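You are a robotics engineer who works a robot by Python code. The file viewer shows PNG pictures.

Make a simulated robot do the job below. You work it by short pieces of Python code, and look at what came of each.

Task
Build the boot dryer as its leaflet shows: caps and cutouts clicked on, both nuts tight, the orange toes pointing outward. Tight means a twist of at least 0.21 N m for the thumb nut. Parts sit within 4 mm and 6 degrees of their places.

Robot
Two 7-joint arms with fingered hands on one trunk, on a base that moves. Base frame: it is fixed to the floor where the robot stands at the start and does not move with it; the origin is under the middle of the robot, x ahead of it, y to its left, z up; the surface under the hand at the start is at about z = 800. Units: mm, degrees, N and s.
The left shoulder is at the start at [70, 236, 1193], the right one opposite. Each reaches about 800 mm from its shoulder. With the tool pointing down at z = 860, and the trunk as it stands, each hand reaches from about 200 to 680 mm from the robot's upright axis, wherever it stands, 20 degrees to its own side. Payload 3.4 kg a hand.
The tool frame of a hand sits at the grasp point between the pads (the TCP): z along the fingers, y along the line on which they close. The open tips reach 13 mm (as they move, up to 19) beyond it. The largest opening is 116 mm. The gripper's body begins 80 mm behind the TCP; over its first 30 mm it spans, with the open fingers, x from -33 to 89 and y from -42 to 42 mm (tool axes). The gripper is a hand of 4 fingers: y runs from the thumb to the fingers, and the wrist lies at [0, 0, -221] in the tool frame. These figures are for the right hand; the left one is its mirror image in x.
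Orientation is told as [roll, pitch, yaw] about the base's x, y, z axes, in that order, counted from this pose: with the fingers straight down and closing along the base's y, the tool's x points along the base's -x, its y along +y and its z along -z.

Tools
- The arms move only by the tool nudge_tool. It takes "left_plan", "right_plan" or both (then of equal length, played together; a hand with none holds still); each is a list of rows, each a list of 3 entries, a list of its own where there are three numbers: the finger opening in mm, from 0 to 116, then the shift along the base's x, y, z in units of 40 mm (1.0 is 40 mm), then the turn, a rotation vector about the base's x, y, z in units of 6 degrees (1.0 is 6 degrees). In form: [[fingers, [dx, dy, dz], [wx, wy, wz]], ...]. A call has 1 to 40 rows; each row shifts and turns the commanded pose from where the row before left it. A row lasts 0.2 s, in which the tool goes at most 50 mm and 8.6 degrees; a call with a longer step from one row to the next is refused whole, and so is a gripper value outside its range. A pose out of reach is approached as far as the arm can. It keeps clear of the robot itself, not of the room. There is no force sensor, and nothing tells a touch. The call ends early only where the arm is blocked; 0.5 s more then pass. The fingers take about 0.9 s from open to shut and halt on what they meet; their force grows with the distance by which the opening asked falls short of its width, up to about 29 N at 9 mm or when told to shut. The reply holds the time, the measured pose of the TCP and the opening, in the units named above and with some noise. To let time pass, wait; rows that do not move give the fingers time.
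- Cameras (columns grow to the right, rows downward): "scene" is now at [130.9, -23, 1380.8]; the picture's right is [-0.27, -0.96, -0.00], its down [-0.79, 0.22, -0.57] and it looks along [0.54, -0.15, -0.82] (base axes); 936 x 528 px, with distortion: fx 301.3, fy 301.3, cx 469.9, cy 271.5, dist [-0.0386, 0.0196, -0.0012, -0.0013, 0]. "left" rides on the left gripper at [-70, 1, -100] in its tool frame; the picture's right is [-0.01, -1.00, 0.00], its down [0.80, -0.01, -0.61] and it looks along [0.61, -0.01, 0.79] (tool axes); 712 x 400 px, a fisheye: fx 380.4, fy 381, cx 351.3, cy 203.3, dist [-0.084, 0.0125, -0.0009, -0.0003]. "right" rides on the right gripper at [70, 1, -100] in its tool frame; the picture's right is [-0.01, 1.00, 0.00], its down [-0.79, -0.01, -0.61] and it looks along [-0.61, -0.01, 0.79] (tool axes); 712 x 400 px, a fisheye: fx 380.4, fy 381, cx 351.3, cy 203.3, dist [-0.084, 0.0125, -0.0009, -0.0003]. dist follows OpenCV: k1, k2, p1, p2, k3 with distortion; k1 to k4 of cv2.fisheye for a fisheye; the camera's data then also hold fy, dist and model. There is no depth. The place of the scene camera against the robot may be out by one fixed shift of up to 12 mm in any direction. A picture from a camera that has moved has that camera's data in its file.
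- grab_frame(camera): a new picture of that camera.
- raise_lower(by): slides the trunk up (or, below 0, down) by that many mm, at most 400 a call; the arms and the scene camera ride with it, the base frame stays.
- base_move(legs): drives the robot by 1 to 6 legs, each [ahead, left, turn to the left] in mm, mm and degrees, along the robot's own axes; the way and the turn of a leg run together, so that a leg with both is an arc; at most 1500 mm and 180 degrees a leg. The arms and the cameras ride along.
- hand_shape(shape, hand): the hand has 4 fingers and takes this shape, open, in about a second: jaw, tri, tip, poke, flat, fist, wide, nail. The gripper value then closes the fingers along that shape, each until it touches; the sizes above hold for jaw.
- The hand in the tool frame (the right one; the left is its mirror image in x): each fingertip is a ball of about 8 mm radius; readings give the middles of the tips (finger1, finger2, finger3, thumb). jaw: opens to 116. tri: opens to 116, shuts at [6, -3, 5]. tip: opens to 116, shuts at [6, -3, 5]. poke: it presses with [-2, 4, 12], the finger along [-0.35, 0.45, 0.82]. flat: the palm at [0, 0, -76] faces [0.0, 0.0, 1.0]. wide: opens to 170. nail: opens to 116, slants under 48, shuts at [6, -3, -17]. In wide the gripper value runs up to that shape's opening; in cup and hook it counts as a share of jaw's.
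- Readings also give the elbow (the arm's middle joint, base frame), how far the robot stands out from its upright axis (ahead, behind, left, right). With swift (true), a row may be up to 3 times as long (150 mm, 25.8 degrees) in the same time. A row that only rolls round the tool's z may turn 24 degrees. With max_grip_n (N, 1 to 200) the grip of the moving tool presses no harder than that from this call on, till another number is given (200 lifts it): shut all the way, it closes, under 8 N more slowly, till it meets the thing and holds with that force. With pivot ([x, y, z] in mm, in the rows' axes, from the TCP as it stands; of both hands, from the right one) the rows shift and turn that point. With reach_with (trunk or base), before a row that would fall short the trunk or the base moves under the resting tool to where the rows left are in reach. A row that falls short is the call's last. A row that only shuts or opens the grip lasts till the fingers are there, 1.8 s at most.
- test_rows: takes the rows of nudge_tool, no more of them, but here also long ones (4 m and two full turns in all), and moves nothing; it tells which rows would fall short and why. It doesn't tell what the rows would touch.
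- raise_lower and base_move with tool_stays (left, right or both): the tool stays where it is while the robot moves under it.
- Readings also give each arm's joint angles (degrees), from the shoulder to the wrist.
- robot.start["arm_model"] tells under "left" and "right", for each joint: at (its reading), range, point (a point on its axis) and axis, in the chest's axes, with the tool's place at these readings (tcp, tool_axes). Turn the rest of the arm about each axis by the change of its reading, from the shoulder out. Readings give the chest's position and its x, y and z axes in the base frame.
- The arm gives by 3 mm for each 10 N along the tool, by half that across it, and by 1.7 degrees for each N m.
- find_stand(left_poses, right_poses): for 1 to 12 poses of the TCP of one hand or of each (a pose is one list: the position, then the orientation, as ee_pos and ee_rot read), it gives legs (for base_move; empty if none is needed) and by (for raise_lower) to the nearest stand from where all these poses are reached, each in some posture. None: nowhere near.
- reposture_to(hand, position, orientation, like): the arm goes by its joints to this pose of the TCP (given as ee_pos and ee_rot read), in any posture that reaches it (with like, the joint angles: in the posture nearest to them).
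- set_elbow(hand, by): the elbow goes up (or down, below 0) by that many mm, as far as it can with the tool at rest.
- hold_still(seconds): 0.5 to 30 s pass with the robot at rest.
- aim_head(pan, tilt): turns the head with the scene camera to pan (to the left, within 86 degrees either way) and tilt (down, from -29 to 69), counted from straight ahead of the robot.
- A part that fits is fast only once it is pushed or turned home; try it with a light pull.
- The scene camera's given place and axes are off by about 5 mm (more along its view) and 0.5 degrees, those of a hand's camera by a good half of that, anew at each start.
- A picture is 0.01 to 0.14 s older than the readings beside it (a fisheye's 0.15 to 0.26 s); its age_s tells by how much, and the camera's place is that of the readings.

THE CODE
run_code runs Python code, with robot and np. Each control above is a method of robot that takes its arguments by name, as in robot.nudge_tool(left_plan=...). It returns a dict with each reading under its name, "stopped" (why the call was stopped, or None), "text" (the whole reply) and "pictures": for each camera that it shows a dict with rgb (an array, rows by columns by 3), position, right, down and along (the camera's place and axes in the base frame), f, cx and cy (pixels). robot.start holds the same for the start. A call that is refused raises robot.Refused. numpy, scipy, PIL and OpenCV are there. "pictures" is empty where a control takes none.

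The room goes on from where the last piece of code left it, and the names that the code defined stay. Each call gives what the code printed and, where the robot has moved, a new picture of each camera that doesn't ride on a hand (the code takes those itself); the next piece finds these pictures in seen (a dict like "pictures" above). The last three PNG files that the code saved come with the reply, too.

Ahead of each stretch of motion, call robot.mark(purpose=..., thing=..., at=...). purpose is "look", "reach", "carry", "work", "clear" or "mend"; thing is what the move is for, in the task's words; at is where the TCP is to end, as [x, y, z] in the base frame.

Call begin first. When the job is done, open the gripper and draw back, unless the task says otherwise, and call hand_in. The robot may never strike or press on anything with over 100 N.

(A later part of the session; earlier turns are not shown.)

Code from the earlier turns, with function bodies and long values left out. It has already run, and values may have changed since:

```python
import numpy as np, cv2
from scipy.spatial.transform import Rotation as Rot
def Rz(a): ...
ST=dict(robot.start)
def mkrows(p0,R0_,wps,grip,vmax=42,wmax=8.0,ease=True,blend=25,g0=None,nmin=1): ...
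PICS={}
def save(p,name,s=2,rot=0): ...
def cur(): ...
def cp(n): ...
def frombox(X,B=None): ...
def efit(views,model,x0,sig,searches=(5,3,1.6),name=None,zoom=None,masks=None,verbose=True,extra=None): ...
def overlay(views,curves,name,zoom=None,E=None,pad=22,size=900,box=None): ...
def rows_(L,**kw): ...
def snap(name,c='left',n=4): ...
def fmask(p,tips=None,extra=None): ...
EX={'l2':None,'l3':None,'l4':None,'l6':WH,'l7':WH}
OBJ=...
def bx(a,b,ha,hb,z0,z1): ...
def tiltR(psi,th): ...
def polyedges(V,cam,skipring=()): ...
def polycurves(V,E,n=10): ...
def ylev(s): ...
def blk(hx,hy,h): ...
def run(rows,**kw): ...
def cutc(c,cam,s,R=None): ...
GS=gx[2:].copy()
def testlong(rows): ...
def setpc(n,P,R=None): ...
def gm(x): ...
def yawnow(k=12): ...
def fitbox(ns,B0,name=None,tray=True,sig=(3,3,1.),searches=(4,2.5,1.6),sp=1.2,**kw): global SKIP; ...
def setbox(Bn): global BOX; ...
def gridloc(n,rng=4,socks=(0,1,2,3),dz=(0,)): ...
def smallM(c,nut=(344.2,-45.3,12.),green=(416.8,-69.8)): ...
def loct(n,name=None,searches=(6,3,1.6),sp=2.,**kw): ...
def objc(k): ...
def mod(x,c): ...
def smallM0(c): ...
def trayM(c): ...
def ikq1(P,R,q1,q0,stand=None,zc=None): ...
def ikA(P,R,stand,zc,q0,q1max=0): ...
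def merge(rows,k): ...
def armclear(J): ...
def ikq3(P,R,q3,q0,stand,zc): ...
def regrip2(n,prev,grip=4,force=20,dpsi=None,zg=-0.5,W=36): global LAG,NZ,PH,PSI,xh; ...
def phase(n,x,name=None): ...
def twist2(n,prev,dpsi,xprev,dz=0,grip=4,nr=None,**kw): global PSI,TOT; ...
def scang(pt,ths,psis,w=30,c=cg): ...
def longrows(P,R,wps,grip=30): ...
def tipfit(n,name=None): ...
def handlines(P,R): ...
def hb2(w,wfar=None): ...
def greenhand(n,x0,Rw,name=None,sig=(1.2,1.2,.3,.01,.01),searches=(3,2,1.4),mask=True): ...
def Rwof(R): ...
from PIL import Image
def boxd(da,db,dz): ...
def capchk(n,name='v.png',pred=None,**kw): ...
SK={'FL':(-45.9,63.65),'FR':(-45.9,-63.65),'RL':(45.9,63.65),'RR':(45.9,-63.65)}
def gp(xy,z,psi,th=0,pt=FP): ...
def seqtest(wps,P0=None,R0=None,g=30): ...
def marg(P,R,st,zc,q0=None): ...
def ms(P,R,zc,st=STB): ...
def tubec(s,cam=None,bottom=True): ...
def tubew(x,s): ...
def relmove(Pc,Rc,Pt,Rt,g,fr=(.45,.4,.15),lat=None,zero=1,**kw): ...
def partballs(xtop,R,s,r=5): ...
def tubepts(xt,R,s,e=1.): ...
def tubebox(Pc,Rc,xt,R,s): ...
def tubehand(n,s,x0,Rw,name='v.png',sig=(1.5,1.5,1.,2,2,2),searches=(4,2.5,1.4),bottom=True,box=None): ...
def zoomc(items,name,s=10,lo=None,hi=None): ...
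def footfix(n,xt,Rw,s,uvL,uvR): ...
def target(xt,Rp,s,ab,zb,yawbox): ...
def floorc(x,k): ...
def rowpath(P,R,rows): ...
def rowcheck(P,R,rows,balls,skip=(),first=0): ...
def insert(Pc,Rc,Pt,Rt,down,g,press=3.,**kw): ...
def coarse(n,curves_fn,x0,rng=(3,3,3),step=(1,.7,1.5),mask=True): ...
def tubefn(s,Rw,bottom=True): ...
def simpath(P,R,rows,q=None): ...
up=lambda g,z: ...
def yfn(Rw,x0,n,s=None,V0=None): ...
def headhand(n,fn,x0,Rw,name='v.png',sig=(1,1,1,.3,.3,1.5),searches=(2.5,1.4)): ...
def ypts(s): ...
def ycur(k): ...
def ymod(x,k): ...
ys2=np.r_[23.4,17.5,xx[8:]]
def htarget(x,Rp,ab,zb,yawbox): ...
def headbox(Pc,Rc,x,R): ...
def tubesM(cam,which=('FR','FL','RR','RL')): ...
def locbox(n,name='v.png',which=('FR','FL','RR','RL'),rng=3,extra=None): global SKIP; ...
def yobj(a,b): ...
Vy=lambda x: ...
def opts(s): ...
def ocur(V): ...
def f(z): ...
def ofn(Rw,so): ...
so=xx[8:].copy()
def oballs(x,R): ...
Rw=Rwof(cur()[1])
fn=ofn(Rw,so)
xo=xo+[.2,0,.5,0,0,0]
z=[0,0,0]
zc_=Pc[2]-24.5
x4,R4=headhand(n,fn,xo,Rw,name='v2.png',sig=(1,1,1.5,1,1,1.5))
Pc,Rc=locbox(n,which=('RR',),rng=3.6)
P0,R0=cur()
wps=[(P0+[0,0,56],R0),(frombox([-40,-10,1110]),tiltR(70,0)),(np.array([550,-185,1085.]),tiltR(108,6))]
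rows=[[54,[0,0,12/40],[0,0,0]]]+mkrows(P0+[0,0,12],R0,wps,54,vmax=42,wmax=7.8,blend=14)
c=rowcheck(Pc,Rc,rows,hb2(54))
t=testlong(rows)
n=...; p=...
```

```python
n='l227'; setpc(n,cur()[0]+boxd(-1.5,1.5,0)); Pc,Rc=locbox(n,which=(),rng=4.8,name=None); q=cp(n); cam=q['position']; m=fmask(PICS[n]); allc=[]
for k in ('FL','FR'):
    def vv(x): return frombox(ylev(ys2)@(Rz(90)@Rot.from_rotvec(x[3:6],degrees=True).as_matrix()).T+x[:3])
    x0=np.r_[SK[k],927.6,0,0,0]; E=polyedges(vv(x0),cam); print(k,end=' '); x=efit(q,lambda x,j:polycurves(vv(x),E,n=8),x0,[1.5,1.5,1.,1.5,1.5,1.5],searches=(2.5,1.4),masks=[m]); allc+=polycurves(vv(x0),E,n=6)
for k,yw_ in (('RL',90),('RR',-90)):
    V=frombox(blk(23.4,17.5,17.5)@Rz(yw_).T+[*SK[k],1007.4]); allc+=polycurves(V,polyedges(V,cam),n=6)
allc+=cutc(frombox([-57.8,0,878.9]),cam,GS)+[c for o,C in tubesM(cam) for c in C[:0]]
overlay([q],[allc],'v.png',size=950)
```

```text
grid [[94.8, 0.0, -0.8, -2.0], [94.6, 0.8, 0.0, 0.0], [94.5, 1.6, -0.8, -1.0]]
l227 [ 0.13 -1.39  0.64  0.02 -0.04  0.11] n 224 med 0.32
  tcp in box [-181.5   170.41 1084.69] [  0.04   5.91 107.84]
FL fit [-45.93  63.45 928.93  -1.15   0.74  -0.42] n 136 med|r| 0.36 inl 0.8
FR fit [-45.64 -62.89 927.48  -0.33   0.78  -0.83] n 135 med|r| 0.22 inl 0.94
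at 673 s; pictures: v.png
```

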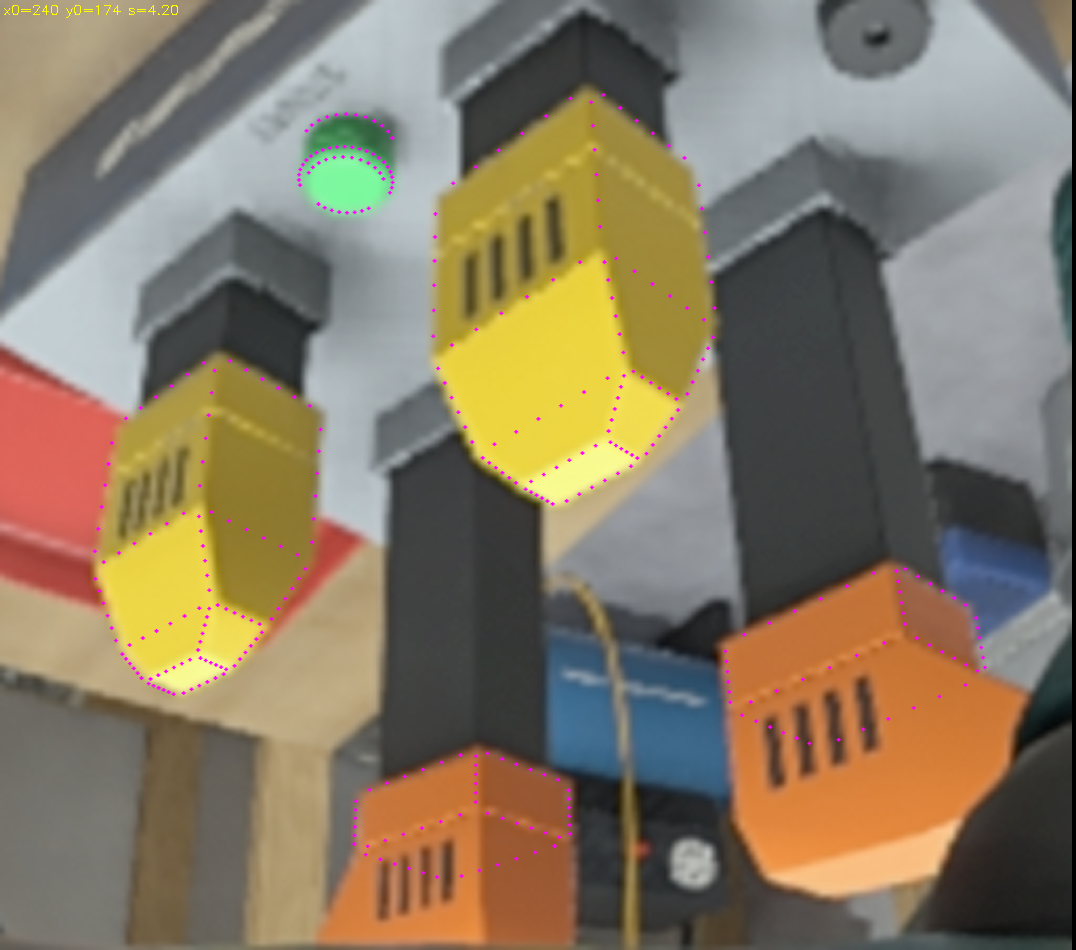

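Request:
hand_in()

```text
Handed in.
```

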